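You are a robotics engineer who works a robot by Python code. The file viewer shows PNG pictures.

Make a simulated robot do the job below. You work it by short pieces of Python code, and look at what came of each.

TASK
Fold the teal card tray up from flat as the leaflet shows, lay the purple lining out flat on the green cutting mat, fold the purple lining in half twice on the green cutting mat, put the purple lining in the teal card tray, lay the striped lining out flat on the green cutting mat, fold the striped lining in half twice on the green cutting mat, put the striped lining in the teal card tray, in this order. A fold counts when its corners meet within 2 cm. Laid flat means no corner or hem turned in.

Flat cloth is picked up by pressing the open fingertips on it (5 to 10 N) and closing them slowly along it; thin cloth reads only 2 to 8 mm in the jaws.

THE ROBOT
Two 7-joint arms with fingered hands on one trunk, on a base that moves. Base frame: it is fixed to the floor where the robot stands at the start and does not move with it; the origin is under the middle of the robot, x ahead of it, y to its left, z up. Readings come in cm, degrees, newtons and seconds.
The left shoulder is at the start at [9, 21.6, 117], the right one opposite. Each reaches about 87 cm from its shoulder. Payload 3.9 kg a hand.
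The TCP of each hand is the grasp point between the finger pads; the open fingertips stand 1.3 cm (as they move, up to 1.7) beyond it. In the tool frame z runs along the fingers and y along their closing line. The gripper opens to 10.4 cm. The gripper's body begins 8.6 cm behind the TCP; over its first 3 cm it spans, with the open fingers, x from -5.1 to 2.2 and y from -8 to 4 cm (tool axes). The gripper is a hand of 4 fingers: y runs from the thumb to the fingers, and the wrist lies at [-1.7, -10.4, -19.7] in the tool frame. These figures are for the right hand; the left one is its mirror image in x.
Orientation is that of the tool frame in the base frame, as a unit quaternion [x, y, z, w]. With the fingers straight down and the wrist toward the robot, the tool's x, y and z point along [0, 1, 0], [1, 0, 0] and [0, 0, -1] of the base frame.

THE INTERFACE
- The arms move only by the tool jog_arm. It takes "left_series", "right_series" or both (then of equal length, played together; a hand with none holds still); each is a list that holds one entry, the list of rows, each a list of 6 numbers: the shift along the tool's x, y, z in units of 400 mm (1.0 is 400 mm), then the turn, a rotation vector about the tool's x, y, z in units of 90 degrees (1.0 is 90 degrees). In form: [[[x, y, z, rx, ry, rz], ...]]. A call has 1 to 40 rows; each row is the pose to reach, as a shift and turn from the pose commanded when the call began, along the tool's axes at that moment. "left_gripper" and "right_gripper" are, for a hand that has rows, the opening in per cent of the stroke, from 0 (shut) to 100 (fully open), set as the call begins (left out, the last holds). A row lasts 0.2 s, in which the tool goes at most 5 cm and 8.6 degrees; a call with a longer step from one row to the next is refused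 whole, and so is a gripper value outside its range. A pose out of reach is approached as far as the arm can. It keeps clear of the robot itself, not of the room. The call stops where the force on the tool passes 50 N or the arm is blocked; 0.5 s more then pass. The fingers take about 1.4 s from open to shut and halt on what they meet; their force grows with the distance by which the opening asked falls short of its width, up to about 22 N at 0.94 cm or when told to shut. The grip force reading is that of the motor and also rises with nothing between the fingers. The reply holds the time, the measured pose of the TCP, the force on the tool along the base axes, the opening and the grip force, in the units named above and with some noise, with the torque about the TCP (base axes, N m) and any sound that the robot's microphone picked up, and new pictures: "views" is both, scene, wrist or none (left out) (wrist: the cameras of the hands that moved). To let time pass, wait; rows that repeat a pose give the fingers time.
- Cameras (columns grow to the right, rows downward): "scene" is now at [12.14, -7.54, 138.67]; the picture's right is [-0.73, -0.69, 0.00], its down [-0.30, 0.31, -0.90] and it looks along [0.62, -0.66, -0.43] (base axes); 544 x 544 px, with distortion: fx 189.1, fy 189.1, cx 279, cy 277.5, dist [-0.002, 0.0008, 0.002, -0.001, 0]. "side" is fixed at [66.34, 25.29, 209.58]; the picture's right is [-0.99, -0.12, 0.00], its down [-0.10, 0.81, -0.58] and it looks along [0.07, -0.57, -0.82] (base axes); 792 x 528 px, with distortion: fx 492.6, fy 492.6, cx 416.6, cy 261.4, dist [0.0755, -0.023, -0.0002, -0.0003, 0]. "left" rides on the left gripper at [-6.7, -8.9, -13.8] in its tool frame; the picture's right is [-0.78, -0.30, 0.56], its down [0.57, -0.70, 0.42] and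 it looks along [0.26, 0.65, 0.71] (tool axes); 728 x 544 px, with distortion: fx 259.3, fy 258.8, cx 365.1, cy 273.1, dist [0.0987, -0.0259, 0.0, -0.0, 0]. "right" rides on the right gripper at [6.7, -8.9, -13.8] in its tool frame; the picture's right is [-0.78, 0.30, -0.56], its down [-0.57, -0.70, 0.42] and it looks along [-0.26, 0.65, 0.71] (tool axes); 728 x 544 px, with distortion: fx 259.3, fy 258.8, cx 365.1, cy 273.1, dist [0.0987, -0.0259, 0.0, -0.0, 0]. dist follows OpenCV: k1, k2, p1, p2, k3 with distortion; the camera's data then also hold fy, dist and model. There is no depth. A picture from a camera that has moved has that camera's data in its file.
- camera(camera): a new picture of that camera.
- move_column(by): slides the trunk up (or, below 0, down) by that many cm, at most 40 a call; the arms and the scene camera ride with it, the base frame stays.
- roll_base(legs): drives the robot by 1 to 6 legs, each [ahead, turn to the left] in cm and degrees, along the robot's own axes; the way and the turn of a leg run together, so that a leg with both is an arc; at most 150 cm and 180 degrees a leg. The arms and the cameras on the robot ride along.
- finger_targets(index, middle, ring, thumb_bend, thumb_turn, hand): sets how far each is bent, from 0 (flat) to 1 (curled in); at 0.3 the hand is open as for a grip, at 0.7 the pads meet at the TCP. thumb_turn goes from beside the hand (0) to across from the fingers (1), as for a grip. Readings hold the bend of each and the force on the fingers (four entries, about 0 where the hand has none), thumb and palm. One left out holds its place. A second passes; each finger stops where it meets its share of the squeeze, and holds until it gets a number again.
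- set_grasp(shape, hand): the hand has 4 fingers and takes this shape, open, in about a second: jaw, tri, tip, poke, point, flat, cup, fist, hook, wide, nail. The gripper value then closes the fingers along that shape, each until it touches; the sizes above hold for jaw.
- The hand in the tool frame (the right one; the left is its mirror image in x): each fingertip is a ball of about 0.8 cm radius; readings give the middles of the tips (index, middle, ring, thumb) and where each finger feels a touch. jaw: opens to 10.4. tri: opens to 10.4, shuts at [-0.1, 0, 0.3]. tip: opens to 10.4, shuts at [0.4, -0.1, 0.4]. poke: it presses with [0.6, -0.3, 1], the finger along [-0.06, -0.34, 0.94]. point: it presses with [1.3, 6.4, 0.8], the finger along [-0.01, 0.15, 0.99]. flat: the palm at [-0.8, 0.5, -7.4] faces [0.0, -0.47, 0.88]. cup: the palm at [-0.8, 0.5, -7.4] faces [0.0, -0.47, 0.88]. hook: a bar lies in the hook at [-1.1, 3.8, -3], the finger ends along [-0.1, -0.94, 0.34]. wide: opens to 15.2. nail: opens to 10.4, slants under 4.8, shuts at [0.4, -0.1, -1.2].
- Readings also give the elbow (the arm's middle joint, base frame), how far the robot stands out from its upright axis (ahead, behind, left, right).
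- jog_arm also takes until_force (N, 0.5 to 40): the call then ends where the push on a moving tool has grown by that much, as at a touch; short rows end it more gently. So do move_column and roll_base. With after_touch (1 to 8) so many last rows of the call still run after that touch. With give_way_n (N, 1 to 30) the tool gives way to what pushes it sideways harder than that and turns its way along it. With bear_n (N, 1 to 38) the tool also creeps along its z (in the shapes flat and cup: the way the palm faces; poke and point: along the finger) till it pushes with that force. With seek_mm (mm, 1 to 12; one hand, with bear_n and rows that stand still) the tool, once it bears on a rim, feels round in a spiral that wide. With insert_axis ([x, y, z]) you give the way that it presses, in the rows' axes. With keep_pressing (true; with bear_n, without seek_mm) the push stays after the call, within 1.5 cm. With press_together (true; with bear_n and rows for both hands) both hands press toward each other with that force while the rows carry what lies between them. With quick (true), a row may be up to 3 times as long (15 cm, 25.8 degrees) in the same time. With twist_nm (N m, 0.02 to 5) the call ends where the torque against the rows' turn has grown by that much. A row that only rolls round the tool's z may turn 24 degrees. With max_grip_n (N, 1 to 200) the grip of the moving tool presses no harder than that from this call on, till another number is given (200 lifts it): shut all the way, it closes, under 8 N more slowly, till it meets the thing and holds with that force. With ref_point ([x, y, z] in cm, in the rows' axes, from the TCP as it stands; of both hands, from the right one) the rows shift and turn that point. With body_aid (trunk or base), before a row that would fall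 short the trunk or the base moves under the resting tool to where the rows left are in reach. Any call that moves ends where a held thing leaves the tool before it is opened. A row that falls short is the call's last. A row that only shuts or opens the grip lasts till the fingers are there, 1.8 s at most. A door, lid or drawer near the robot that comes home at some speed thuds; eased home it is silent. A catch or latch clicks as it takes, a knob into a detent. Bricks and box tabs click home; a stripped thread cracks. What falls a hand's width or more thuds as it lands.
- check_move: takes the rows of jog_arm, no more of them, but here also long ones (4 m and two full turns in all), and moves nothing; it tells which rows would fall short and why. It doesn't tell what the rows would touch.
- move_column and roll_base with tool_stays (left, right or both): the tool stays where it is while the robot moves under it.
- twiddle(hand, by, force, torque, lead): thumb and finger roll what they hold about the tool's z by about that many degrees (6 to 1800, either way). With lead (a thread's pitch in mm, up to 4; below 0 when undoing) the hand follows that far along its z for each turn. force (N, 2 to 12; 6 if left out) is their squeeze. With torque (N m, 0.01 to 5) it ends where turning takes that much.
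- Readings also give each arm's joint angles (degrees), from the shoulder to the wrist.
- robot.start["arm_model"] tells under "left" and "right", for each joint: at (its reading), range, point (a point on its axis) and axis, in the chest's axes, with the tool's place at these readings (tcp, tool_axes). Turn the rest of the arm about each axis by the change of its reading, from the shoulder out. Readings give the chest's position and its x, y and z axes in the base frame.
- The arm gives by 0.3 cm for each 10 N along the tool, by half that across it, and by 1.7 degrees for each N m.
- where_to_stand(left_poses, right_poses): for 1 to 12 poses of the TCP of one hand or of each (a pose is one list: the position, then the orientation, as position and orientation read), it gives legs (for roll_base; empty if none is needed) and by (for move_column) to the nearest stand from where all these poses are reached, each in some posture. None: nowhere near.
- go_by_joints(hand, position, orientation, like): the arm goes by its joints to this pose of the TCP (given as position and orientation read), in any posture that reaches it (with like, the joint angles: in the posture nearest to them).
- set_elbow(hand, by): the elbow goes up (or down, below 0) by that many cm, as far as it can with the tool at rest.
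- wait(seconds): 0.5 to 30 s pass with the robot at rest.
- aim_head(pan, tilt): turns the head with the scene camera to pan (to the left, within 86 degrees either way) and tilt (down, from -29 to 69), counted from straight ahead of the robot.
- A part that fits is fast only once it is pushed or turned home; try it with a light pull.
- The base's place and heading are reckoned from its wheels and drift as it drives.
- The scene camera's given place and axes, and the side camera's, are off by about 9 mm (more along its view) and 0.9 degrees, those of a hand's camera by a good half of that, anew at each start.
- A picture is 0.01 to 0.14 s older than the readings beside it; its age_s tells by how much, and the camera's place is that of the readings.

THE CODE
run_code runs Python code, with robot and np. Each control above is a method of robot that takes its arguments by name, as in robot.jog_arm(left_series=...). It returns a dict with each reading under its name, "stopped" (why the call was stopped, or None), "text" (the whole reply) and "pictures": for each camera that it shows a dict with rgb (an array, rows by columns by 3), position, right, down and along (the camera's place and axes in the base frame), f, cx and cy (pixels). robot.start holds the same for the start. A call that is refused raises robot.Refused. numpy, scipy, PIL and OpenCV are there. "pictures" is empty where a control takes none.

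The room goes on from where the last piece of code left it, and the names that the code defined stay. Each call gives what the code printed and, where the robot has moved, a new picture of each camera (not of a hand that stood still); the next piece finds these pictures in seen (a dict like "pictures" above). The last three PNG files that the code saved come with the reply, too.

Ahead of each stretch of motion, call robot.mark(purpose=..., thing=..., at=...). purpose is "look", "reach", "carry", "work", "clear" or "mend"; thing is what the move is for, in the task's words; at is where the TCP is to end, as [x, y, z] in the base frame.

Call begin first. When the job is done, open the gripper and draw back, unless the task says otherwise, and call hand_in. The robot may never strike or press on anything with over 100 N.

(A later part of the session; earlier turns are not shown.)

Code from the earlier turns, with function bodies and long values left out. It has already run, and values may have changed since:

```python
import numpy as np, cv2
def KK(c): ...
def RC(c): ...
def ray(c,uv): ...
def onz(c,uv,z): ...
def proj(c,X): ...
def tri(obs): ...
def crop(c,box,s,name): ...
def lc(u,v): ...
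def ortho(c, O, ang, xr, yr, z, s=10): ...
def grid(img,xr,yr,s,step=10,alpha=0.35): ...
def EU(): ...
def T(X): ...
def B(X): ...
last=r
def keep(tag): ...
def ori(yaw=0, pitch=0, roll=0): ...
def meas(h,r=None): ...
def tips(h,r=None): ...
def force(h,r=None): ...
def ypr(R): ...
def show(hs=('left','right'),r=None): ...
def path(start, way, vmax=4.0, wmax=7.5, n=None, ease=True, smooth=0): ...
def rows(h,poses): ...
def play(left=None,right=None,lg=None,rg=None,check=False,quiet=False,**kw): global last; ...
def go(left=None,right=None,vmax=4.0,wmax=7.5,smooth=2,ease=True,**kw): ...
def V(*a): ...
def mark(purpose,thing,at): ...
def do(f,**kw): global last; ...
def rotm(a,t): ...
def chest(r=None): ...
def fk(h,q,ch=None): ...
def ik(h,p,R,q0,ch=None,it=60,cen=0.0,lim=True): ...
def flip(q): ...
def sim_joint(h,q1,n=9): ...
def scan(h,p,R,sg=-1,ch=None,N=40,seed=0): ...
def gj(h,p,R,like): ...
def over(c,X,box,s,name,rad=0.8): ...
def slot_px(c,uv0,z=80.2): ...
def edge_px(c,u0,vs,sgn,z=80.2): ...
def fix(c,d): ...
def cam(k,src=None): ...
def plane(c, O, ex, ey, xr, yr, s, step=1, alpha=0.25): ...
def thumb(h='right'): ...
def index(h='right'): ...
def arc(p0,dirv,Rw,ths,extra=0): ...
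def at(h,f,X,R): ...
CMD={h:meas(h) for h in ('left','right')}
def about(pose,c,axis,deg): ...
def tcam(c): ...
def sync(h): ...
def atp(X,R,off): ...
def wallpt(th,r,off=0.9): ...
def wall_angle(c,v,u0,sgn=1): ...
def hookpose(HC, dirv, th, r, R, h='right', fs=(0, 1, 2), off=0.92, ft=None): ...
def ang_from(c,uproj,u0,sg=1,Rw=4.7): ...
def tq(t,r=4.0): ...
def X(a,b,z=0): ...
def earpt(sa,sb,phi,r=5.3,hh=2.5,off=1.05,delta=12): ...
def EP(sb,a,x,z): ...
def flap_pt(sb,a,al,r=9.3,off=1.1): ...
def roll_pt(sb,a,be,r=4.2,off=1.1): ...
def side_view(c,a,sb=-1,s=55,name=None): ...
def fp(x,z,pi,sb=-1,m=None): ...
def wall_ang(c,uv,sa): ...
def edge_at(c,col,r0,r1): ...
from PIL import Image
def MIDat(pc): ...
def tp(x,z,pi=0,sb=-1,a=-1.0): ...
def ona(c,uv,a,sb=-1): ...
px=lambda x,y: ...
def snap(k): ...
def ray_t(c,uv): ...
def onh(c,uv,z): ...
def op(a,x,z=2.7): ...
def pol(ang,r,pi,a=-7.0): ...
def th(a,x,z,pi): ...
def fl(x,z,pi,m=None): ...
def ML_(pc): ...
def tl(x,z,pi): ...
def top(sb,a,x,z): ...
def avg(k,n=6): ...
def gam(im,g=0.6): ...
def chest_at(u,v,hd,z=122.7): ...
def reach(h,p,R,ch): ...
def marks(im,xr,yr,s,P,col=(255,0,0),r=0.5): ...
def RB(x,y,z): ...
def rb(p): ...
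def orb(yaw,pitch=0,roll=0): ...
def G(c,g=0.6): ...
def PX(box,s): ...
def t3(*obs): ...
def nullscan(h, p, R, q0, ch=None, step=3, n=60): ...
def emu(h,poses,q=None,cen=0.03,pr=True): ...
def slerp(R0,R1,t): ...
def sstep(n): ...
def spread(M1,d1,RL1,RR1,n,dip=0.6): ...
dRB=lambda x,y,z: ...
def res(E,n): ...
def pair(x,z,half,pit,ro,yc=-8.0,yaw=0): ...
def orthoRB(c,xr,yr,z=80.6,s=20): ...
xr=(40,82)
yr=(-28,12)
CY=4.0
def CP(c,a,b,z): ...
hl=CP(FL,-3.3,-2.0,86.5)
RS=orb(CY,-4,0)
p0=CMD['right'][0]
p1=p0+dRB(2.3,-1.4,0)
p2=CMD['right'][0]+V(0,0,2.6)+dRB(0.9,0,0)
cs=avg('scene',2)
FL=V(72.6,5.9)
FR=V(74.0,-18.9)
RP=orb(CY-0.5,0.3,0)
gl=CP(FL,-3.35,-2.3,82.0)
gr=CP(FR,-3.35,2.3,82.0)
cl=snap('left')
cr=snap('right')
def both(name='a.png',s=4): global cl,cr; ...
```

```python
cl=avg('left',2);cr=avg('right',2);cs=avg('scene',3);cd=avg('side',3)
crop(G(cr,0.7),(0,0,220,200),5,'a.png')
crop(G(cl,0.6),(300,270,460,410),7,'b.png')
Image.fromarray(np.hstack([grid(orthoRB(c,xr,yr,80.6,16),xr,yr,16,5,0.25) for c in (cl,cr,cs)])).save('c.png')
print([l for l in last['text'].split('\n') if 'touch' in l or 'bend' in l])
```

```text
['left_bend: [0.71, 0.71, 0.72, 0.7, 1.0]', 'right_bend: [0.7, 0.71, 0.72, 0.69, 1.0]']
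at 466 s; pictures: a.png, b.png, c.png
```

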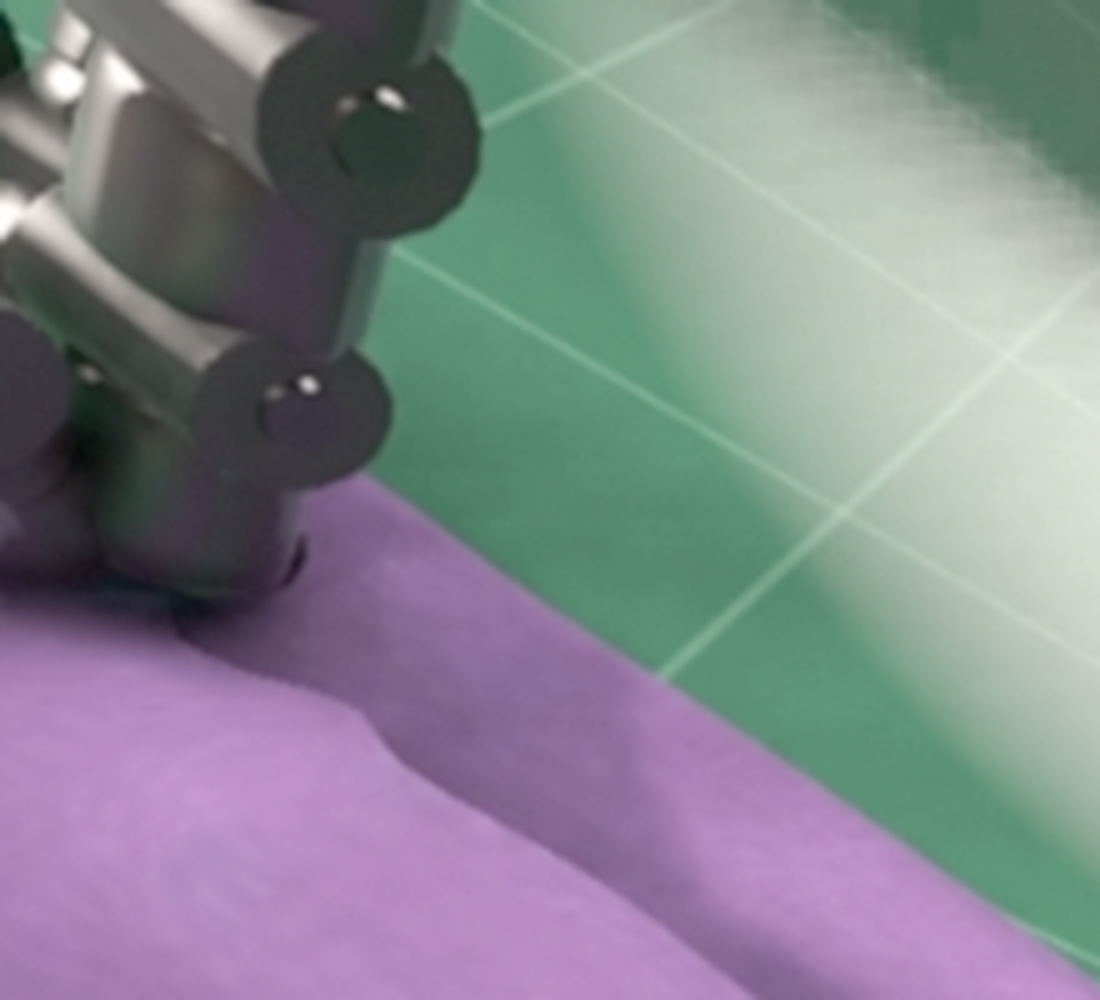

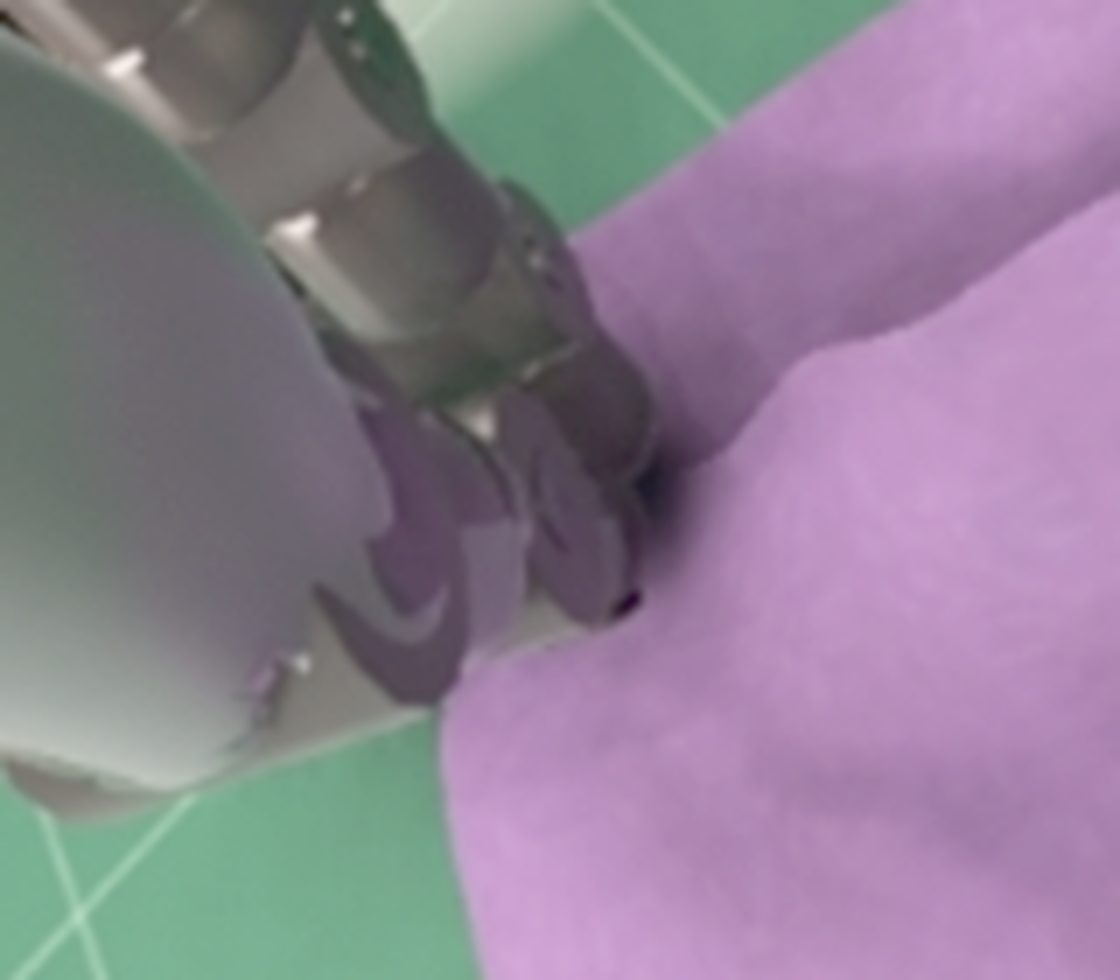

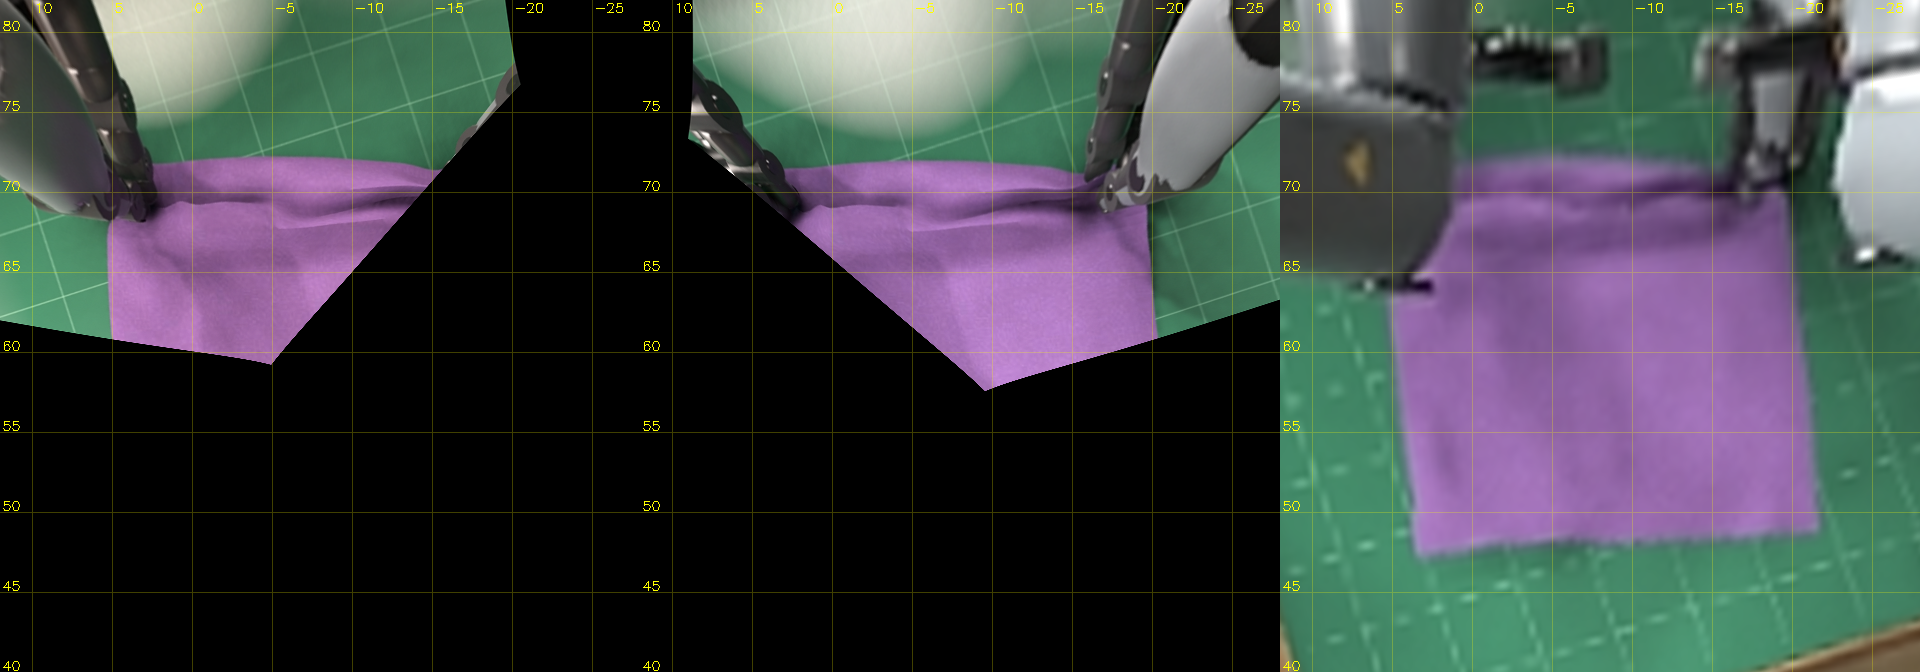

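```python
pl=meas('left')[0];pr=meas('right')[0]
mark('work','purple lining',pr+V(0,0,3))
go(left=[(pl+V(0,0,1),RP),(pl+dRB(-0.7,0,3),orb(CY,3,0))],right=[(pr+V(0,0,1),RP),(pr+dRB(-0.7,0,3),orb(CY,3,0))],vmax=0.8,max_grip_n=11)
print(last['left_fingertips'],last['right_fingertips'])
both()
```

```text
t 467.8 stopped None ["left joints allow a turn about the tool's z of: [90.0, -50.0]", "right joints allow a turn about the tool's z of: [50.0, -70.0]", 'stops so far: 2, the hardest at 71 N']
  left p [106.88 -30.44  84.55] ypr [-14.    2.8   0.2] F [ 0.4 -0.5  0.2] open 0.03 grip 11.1 ff [0.0, 0.0, 0.0, 0.0, 0.0, 0.1] elb [ 84.   3. 119.] q [  77   32 -104   78   39  -50   99]
  right p [101.46 -50.24  84.35] ypr [-14.3   3.1  -0.1] F [ 0.1 -0.8  0.6] open 0.0 grip 11.1 ff [0.0, 0.0, 0.0, 0.0, 0.0, 0.0] elb [ 61. -57. 121.] q [  75   49 -108   82   36  -32   88]
[[-0.65, -0.1, 0.26], [1.09, 0.47, 0.51], [2.9, 0.06, 0.08], [0.02, -0.73, 0.3]] [[0.72, 0.41, 0.32], [-1.15, 0.26, 0.28], [-2.91, 0.01, 0.04], [-0.04, -0.98, 0.36]]
at 469 s; pictures: scene, right, left, side, a.png
```

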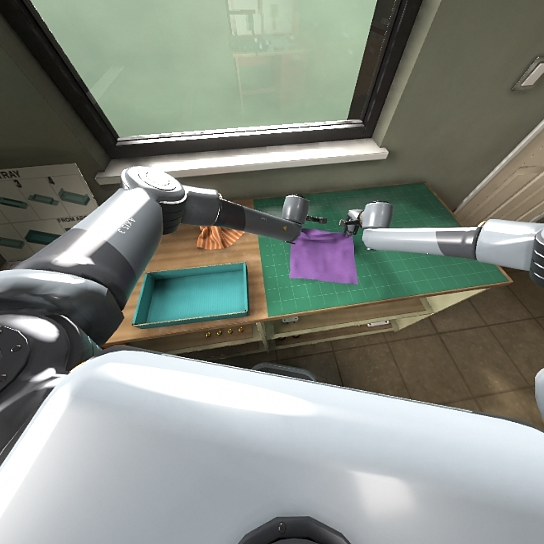

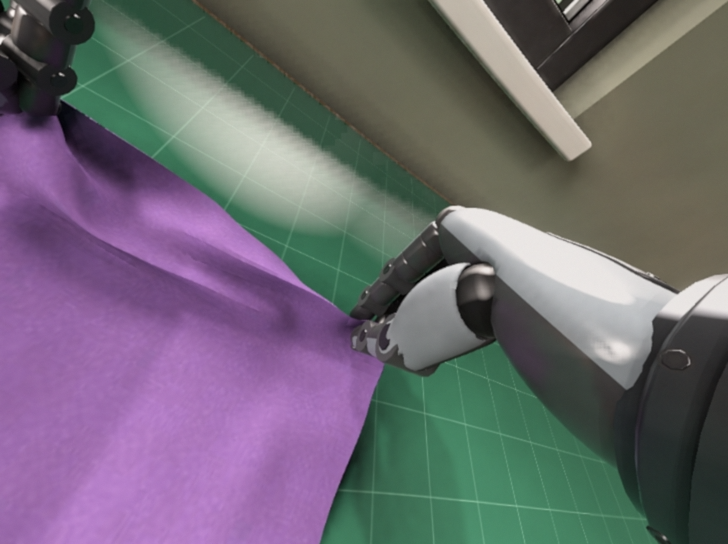

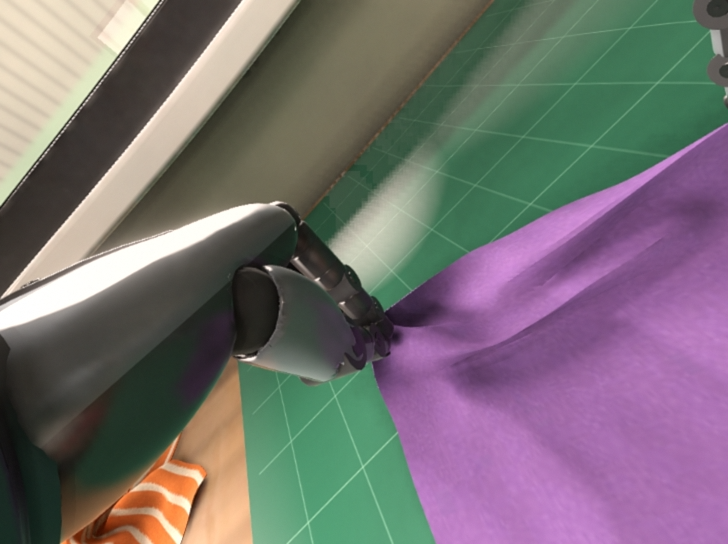

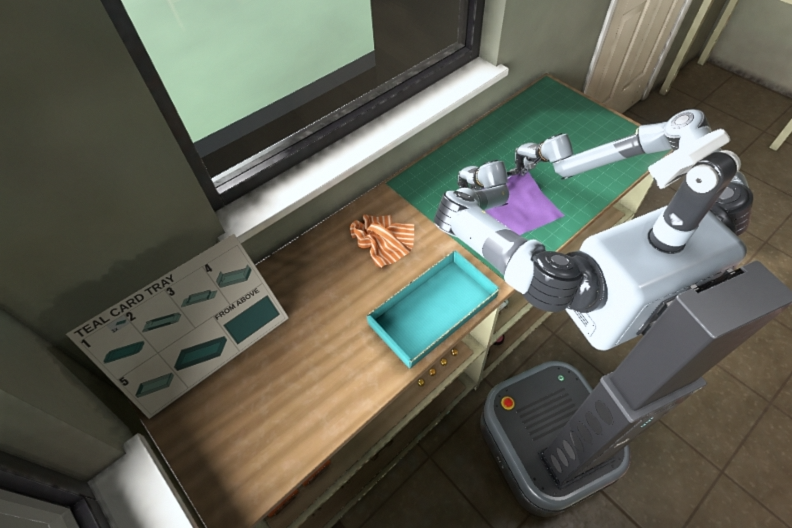

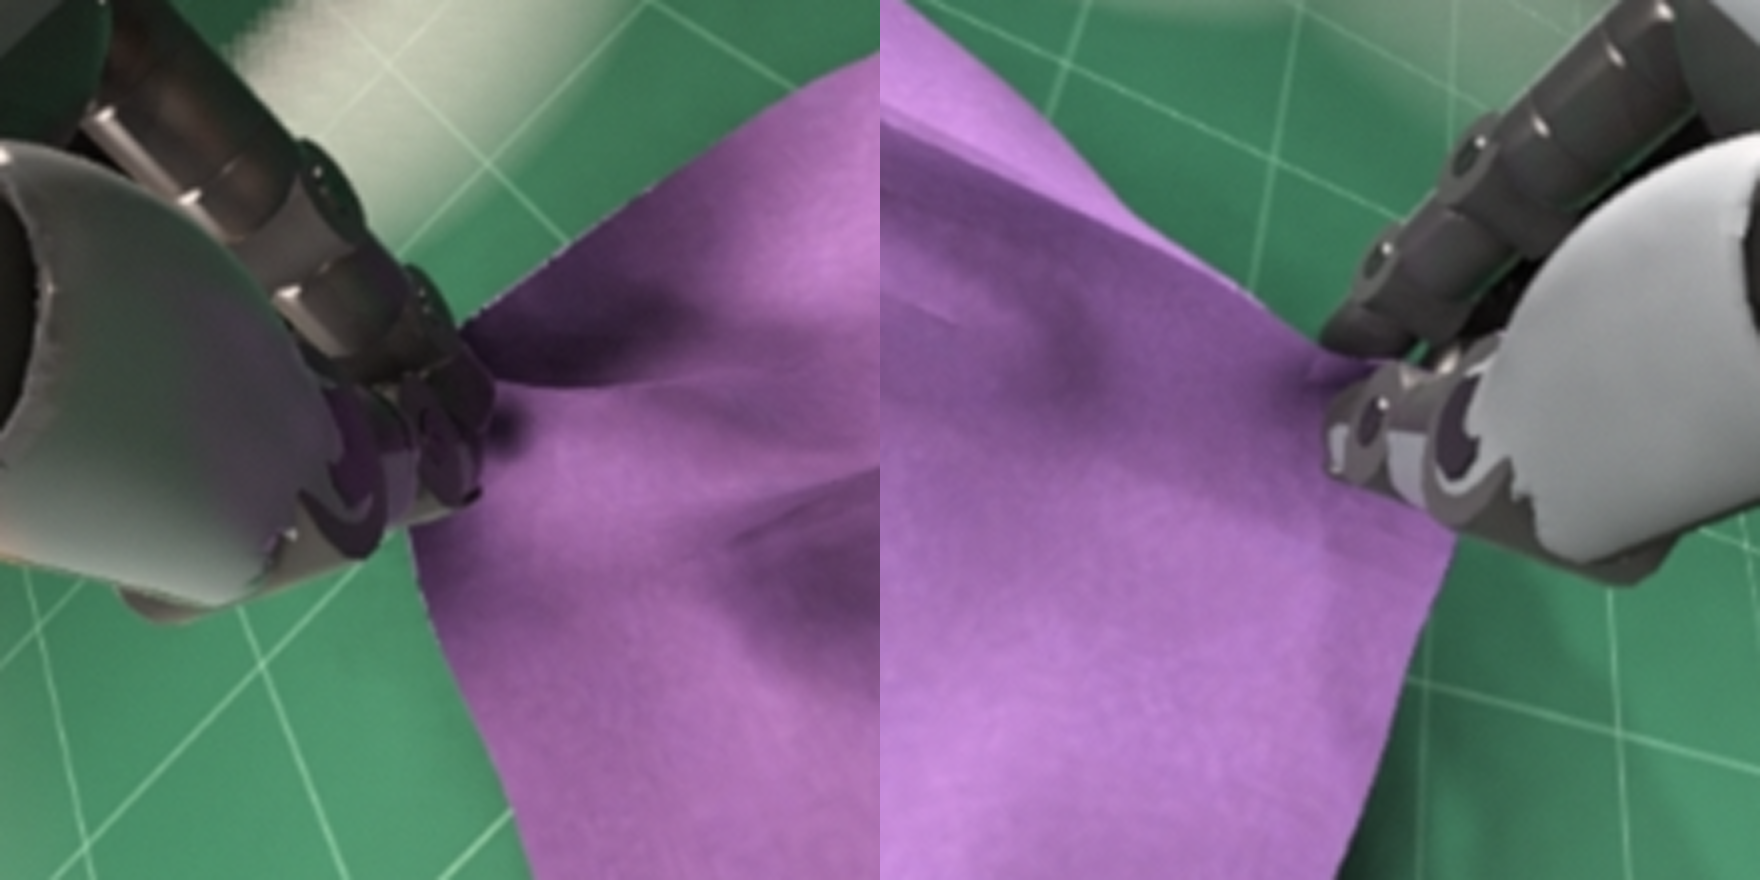

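```python
CY=5.0
ex=V(np.cos(np.radians(CY)),np.sin(np.radians(CY)));ey=V(-ex[1],ex[0])
NL=V(47.6,3.5);NR=V(49.1,-21.4)
al,bl=[(rb(CMD['left'][0])[:2]-NL)@e for e in (ex,ey)];ar,br=[(rb(CMD['right'][0])[:2]-NR)@e for e in (ex,ey)]
print(al,bl,ar,br)
arc=[(18.6,87.4,9),(14,89.0,17),(9.6,87.7,26),(6.9,85.3,32),(5.9,83.7,35)]
L=path(CMD['left'],[(CP(NL,a,bl-0.15,z),orb(4,p,0)) for a,z,p in arc],n=16,smooth=2)
R_=path(CMD['right'],[(CP(NR,a,br+0.15,z),orb(4,p,0)) for a,z,p in arc],n=16,smooth=2)
c=play(left=L,right=R_,check=True)
if 'every row' in c['text']:
    mark('work','purple lining',R_[-1][0])
    play(left=L,right=R_)
    cl=avg('left',2);cr=avg('right',2);cs=avg('scene',3)
    crop(cs,(260,200,400,320),7,'a.png')
    Image.fromarray(np.hstack([grid(orthoRB(c,xr,yr,80.6,16),xr,yr,16,5,0.25) for c in (cl,cr,cs)])).save('c.png')
```

```text
21.09701087188477 -1.9704871465955436 20.975629696516457 2.5437813696847194
every row is in reach
left fingertips at the last pose, as now bent (base frame): [[52.4, -80.6, 83.2], [54.2, -80.0, 83.4], [55.3, -78.4, 83.5], [52.7, -79.7, 82.9]]
right fingertips at the last pose, as now bent (base frame): [[37.4, -91.5, 83.3], [35.9, -92.4, 83.4], [34.2, -93.1, 83.5], [36.2, -90.9, 82.6]]
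t 476.9 stopped None ["left joints allow a turn about the tool's z of: [300.0, -70.0]", "right joints allow a turn about the tool's z of: [60.0, -100.0]", 'stops so far: 2, the hardest at 71 N']
  left p [ 91.97 -27.31  83.46] ypr [-14.   34.9  -0.1] F [-0.2  0.4  0.9] open 0.03 grip 10.6 ff [0.1, 0.1, 0.0, 0.1, 0.0, 0.1] elb [ 83.   6. 114.] q [  66   32 -117  101  -12  -89  134]
  right p [ 86.86 -46.45  83.39] ypr [-14.4  35.1  -0.4] F [-0.3  0.  -0.1] open 0.0 grip 10.7 ff [0.0, 0.0, 0.1, 0.0, 0.1, 0.1] elb [ 49. -63. 115.] q [  46   65 -101  105  -43  -60  133]
at 477 s; pictures: scene, right, left, side, a.png, c.png
```

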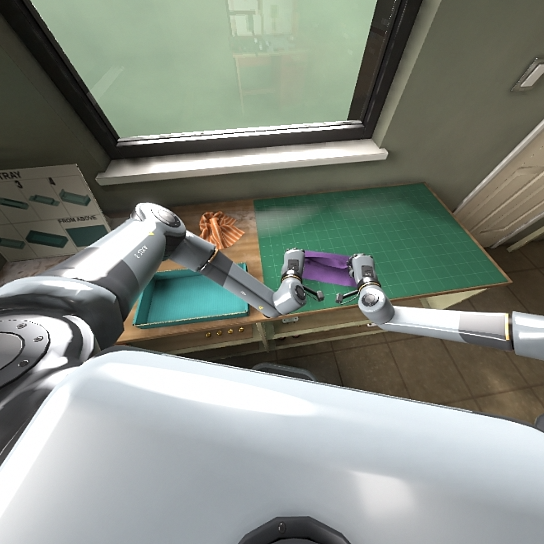

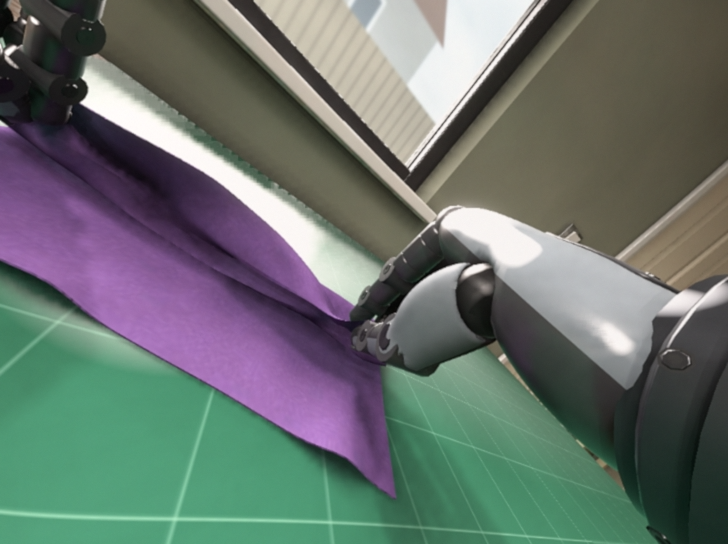

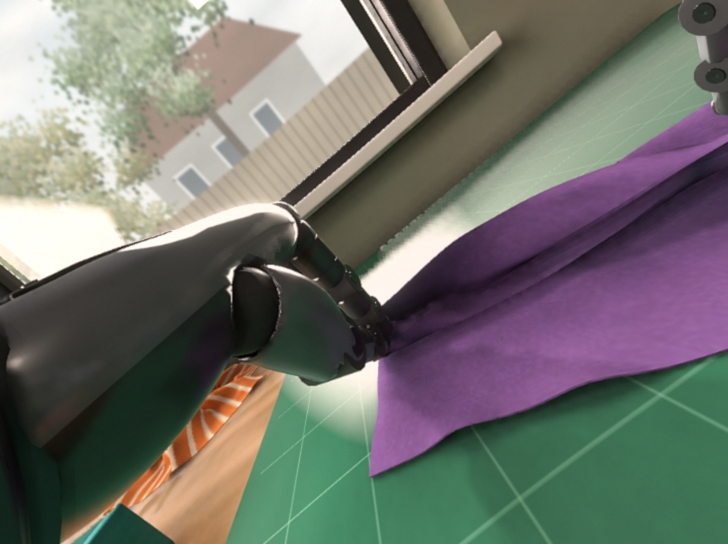

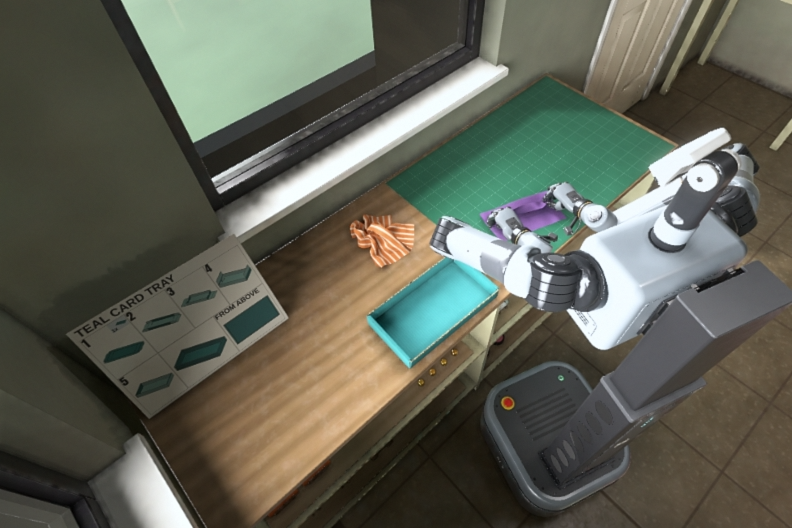

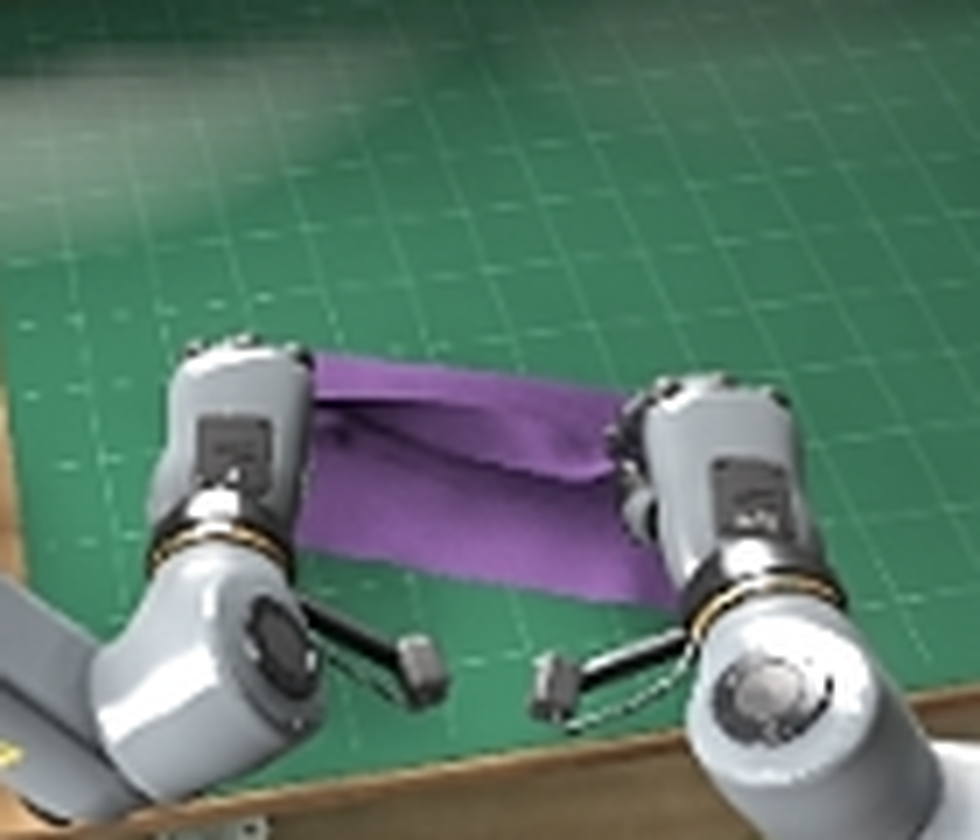

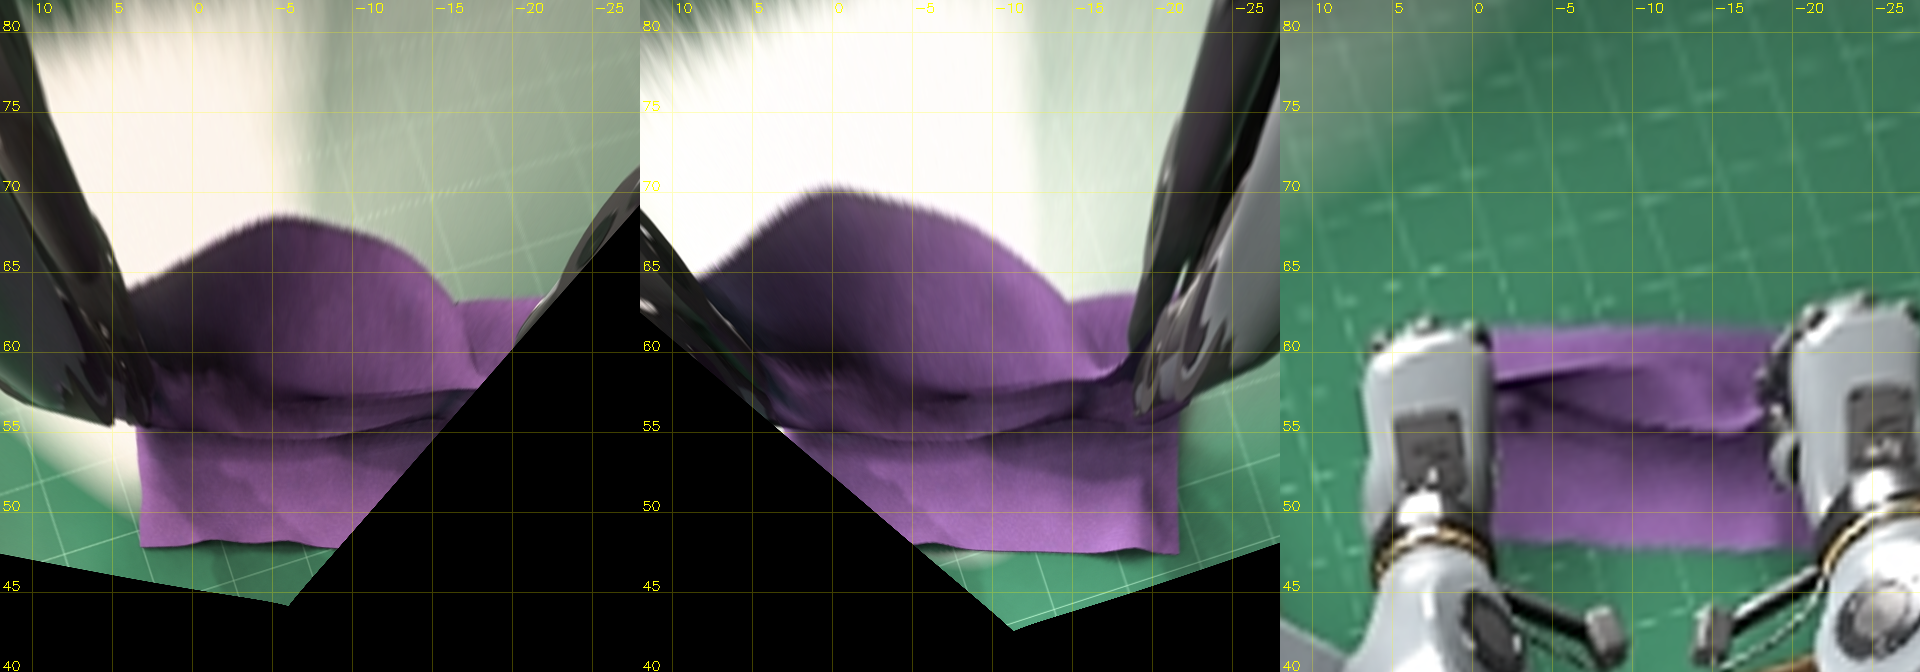

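```python
pl,Rl=CMD['left'];pr,Rr=CMD['right']
pl2=pl+dRB(-0.6,0,0);pr2=pr+dRB(-1.7,0,0)
go(left=[(pl2,orb(2,35,0))],right=[(pr2,orb(2,35,0))],vmax=0.7)
W=[(-0.8,0.2,35),(-4.5,1.0,32),(-7,5,24),(-7.5,9,15)]
L=[CMD['left']]*3+path(CMD['left'],[(pl2+dRB(a,0.15*z,z),orb(2,p,0)) for a,z,p in W],n=11,smooth=2)
R_=[CMD['right']]*3+path(CMD['right'],[(pr2+dRB(a,-0.15*z,z),orb(2,p,0)) for a,z,p in W],n=11,smooth=2)
c=play(left=L,right=R_,check=True)
if 'every row' in c['text']:
    mark('clear','purple lining',R_[-1][0])
    play(left=L,right=R_,lg=35,rg=35)
    cl=avg('left',2);cr=avg('right',2);cs=avg('scene',3)
    crop(cs,(260,200,400,320),7,'a.png')
    Image.fromarray(np.hstack([grid(orthoRB(c,xr,yr,80.8,16),xr,yr,16,5,0.25) for c in (cl,cr,cs)])).save('c.png')
```

```text
t 478.3 stopped None ["left joints allow a turn about the tool's z of: [300.0, -110.0]", "right joints allow a turn about the tool's z of: [60.0, -110.0]", 'stops so far: 2, the hardest at 71 N']
  left p [ 91.49 -27.05  83.5 ] ypr [-15.8  34.8  -0.1] F [-0.  -0.6  0.1] open 0.03 grip 10.9 ff [0.0, 0.1, 0.0, 0.1, 0.0, 0.0] elb [ 83.   6. 114.] q [  66   33 -118  102  -14  -88  134]
  right p [ 85.16 -45.99  83.48] ypr [-15.9  35.   -0.1] F [0.2 0.1 0. ] open 0.0 grip 10.2 ff [0.0, 0.0, 0.0, 0.0, 0.0, 0.0] elb [ 48. -62. 115.] q [  45   65 -101  108  -43  -63  132]
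every row is in reach
left fingertips at the last pose, as now bent (base frame): [[49.2, -72.9, 92.2], [51.1, -72.4, 92.2], [52.2, -70.9, 92.5], [49.5, -72.0, 92.0]]
right fingertips at the last pose, as now bent (base frame): [[31.5, -84.3, 92.2], [29.9, -85.2, 92.2], [28.2, -85.9, 92.5], [30.1, -83.6, 91.9]]
t 482.5 stopped None ["left joints allow a turn about the tool's z of: [250.0, -50.0]", "right joints allow a turn about the tool's z of: [80.0, -350.0]", 'stops so far: 2, the hardest at 71 N']
  left p [ 84.67 -23.37  92.58] ypr [-16.  15.  -0.] F [-0.3  0.1  0.8] open 3.55 grip 0.1 ff [0.1, 0.0, 0.0, 0.0, 0.0, 0.0] elb [ 84.  12. 121.] q [  73   50 -108  134    8  -89  121]
  right p [ 77.61 -44.84  92.54] ypr [-16.1  14.8  -0.3] F [-0.2 -0.1  0.7] open 3.58 grip 0.0 ff [0.0, 0.0, 0.0, 0.1, 0.0, 0.1] elb [ 42. -65. 125.] q [  54   88 -100  141  -11  -58  109]
at 483 s; pictures: scene, right, left, side, a.png, c.png
```

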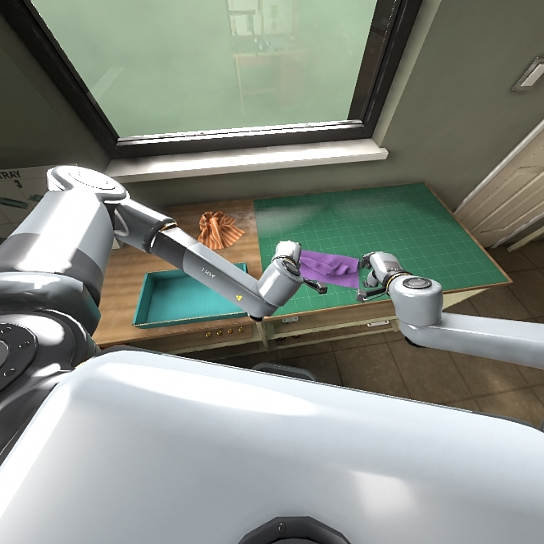

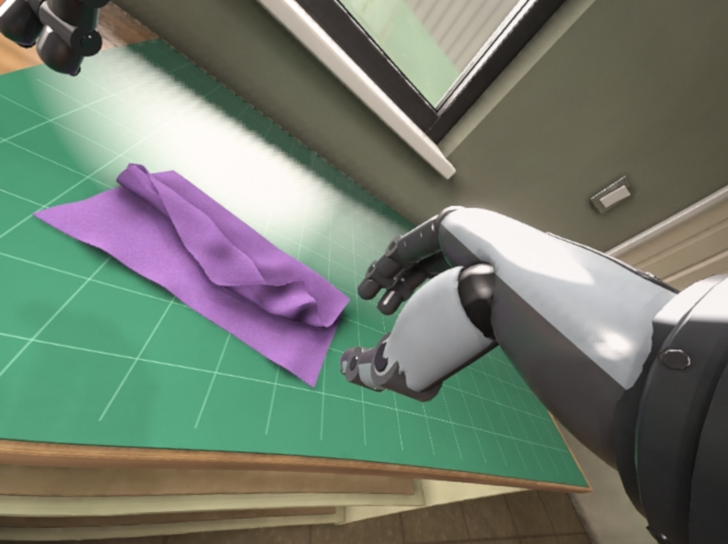

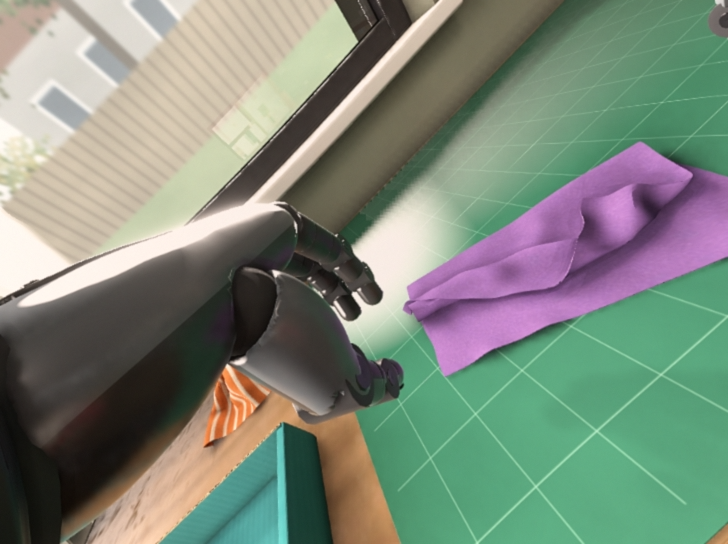

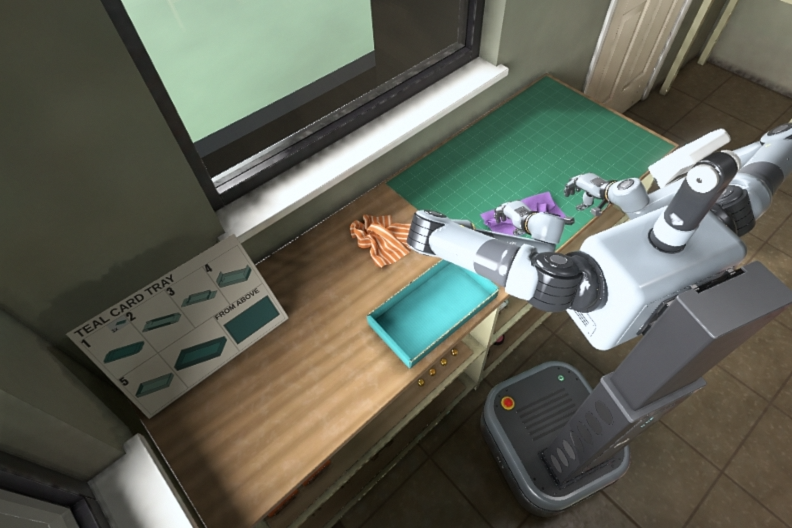

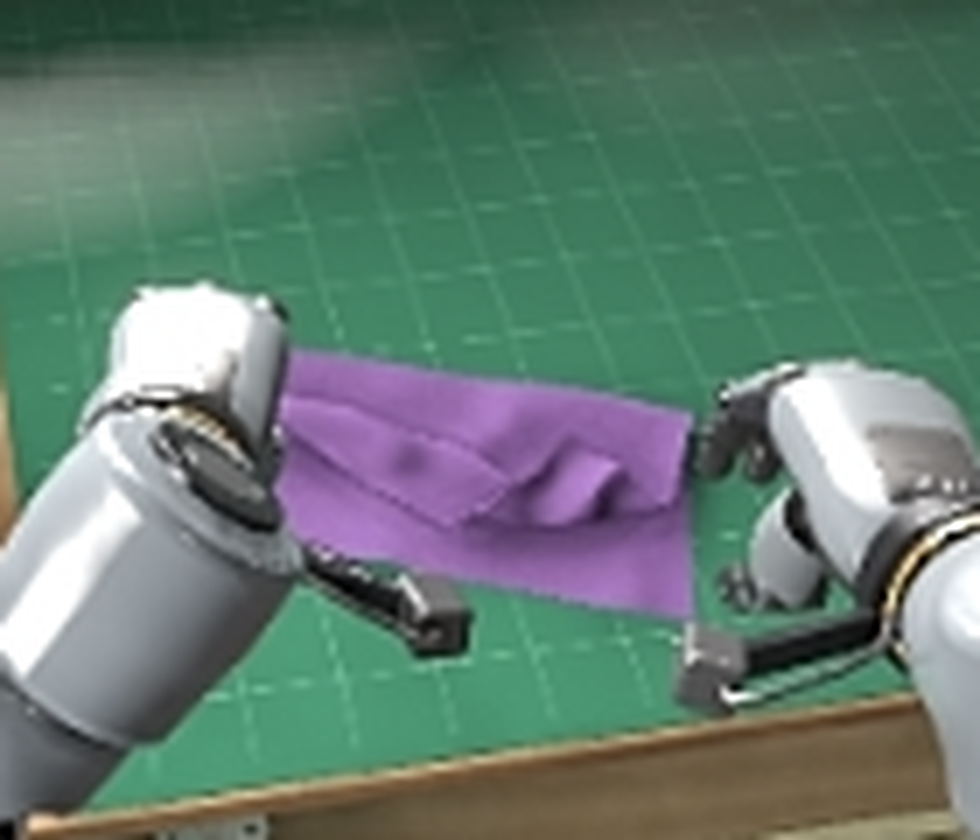

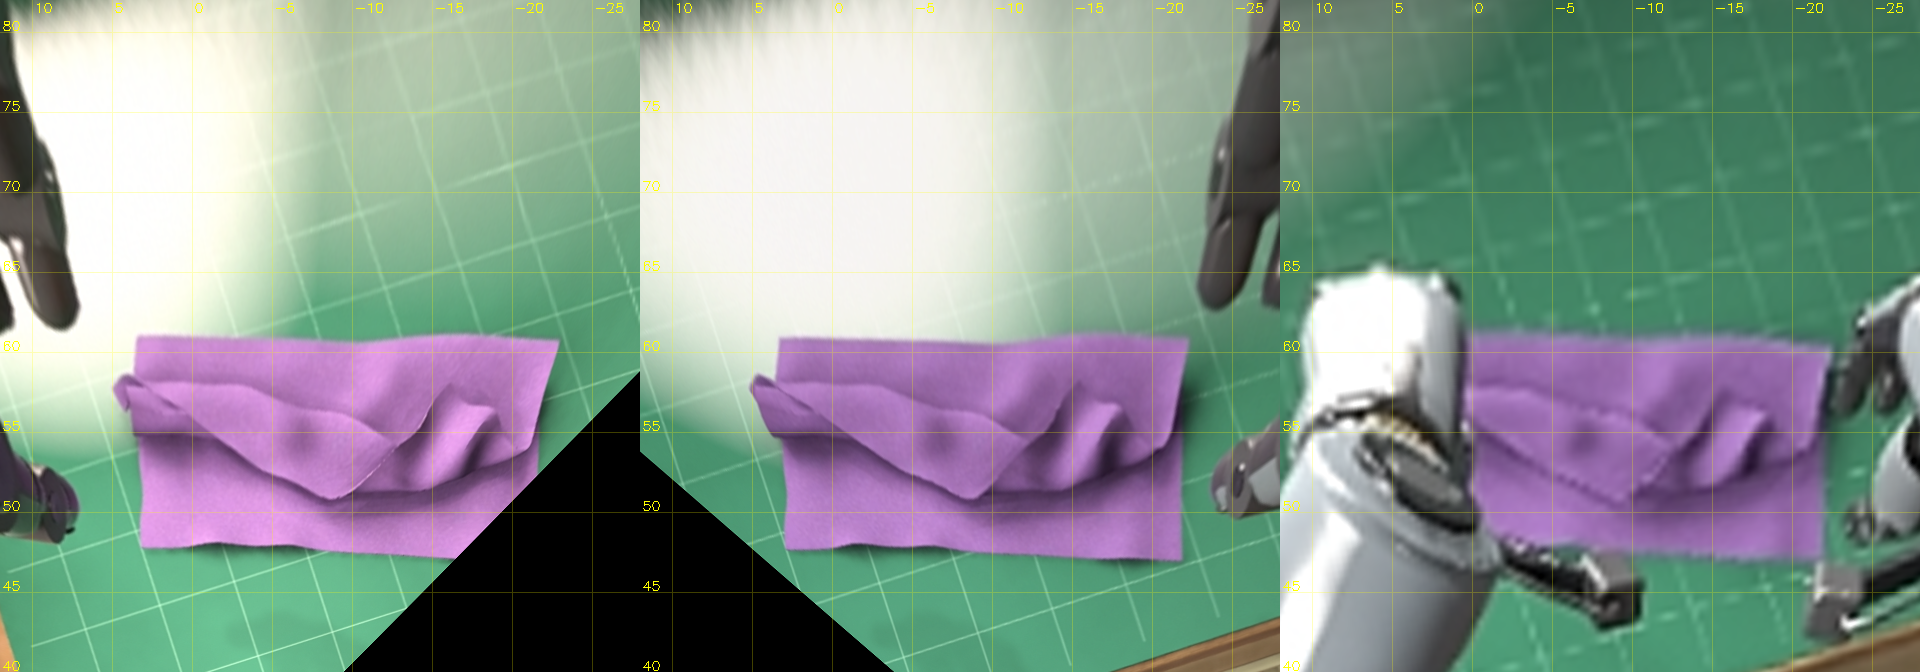

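```python
cl=avg('left',5);cr=avg('right',5);cd=avg('side',5)
crop(G(cr,0.9),(90,140,250,290),7,'a.png')
crop(G(cr,0.9),(220,230,370,380),7,'b.png')
crop(G(cl,0.8),(390,130,728,390),4,'c.png')
```

```text
at 483 s; pictures: a.png, b.png, c.png
```

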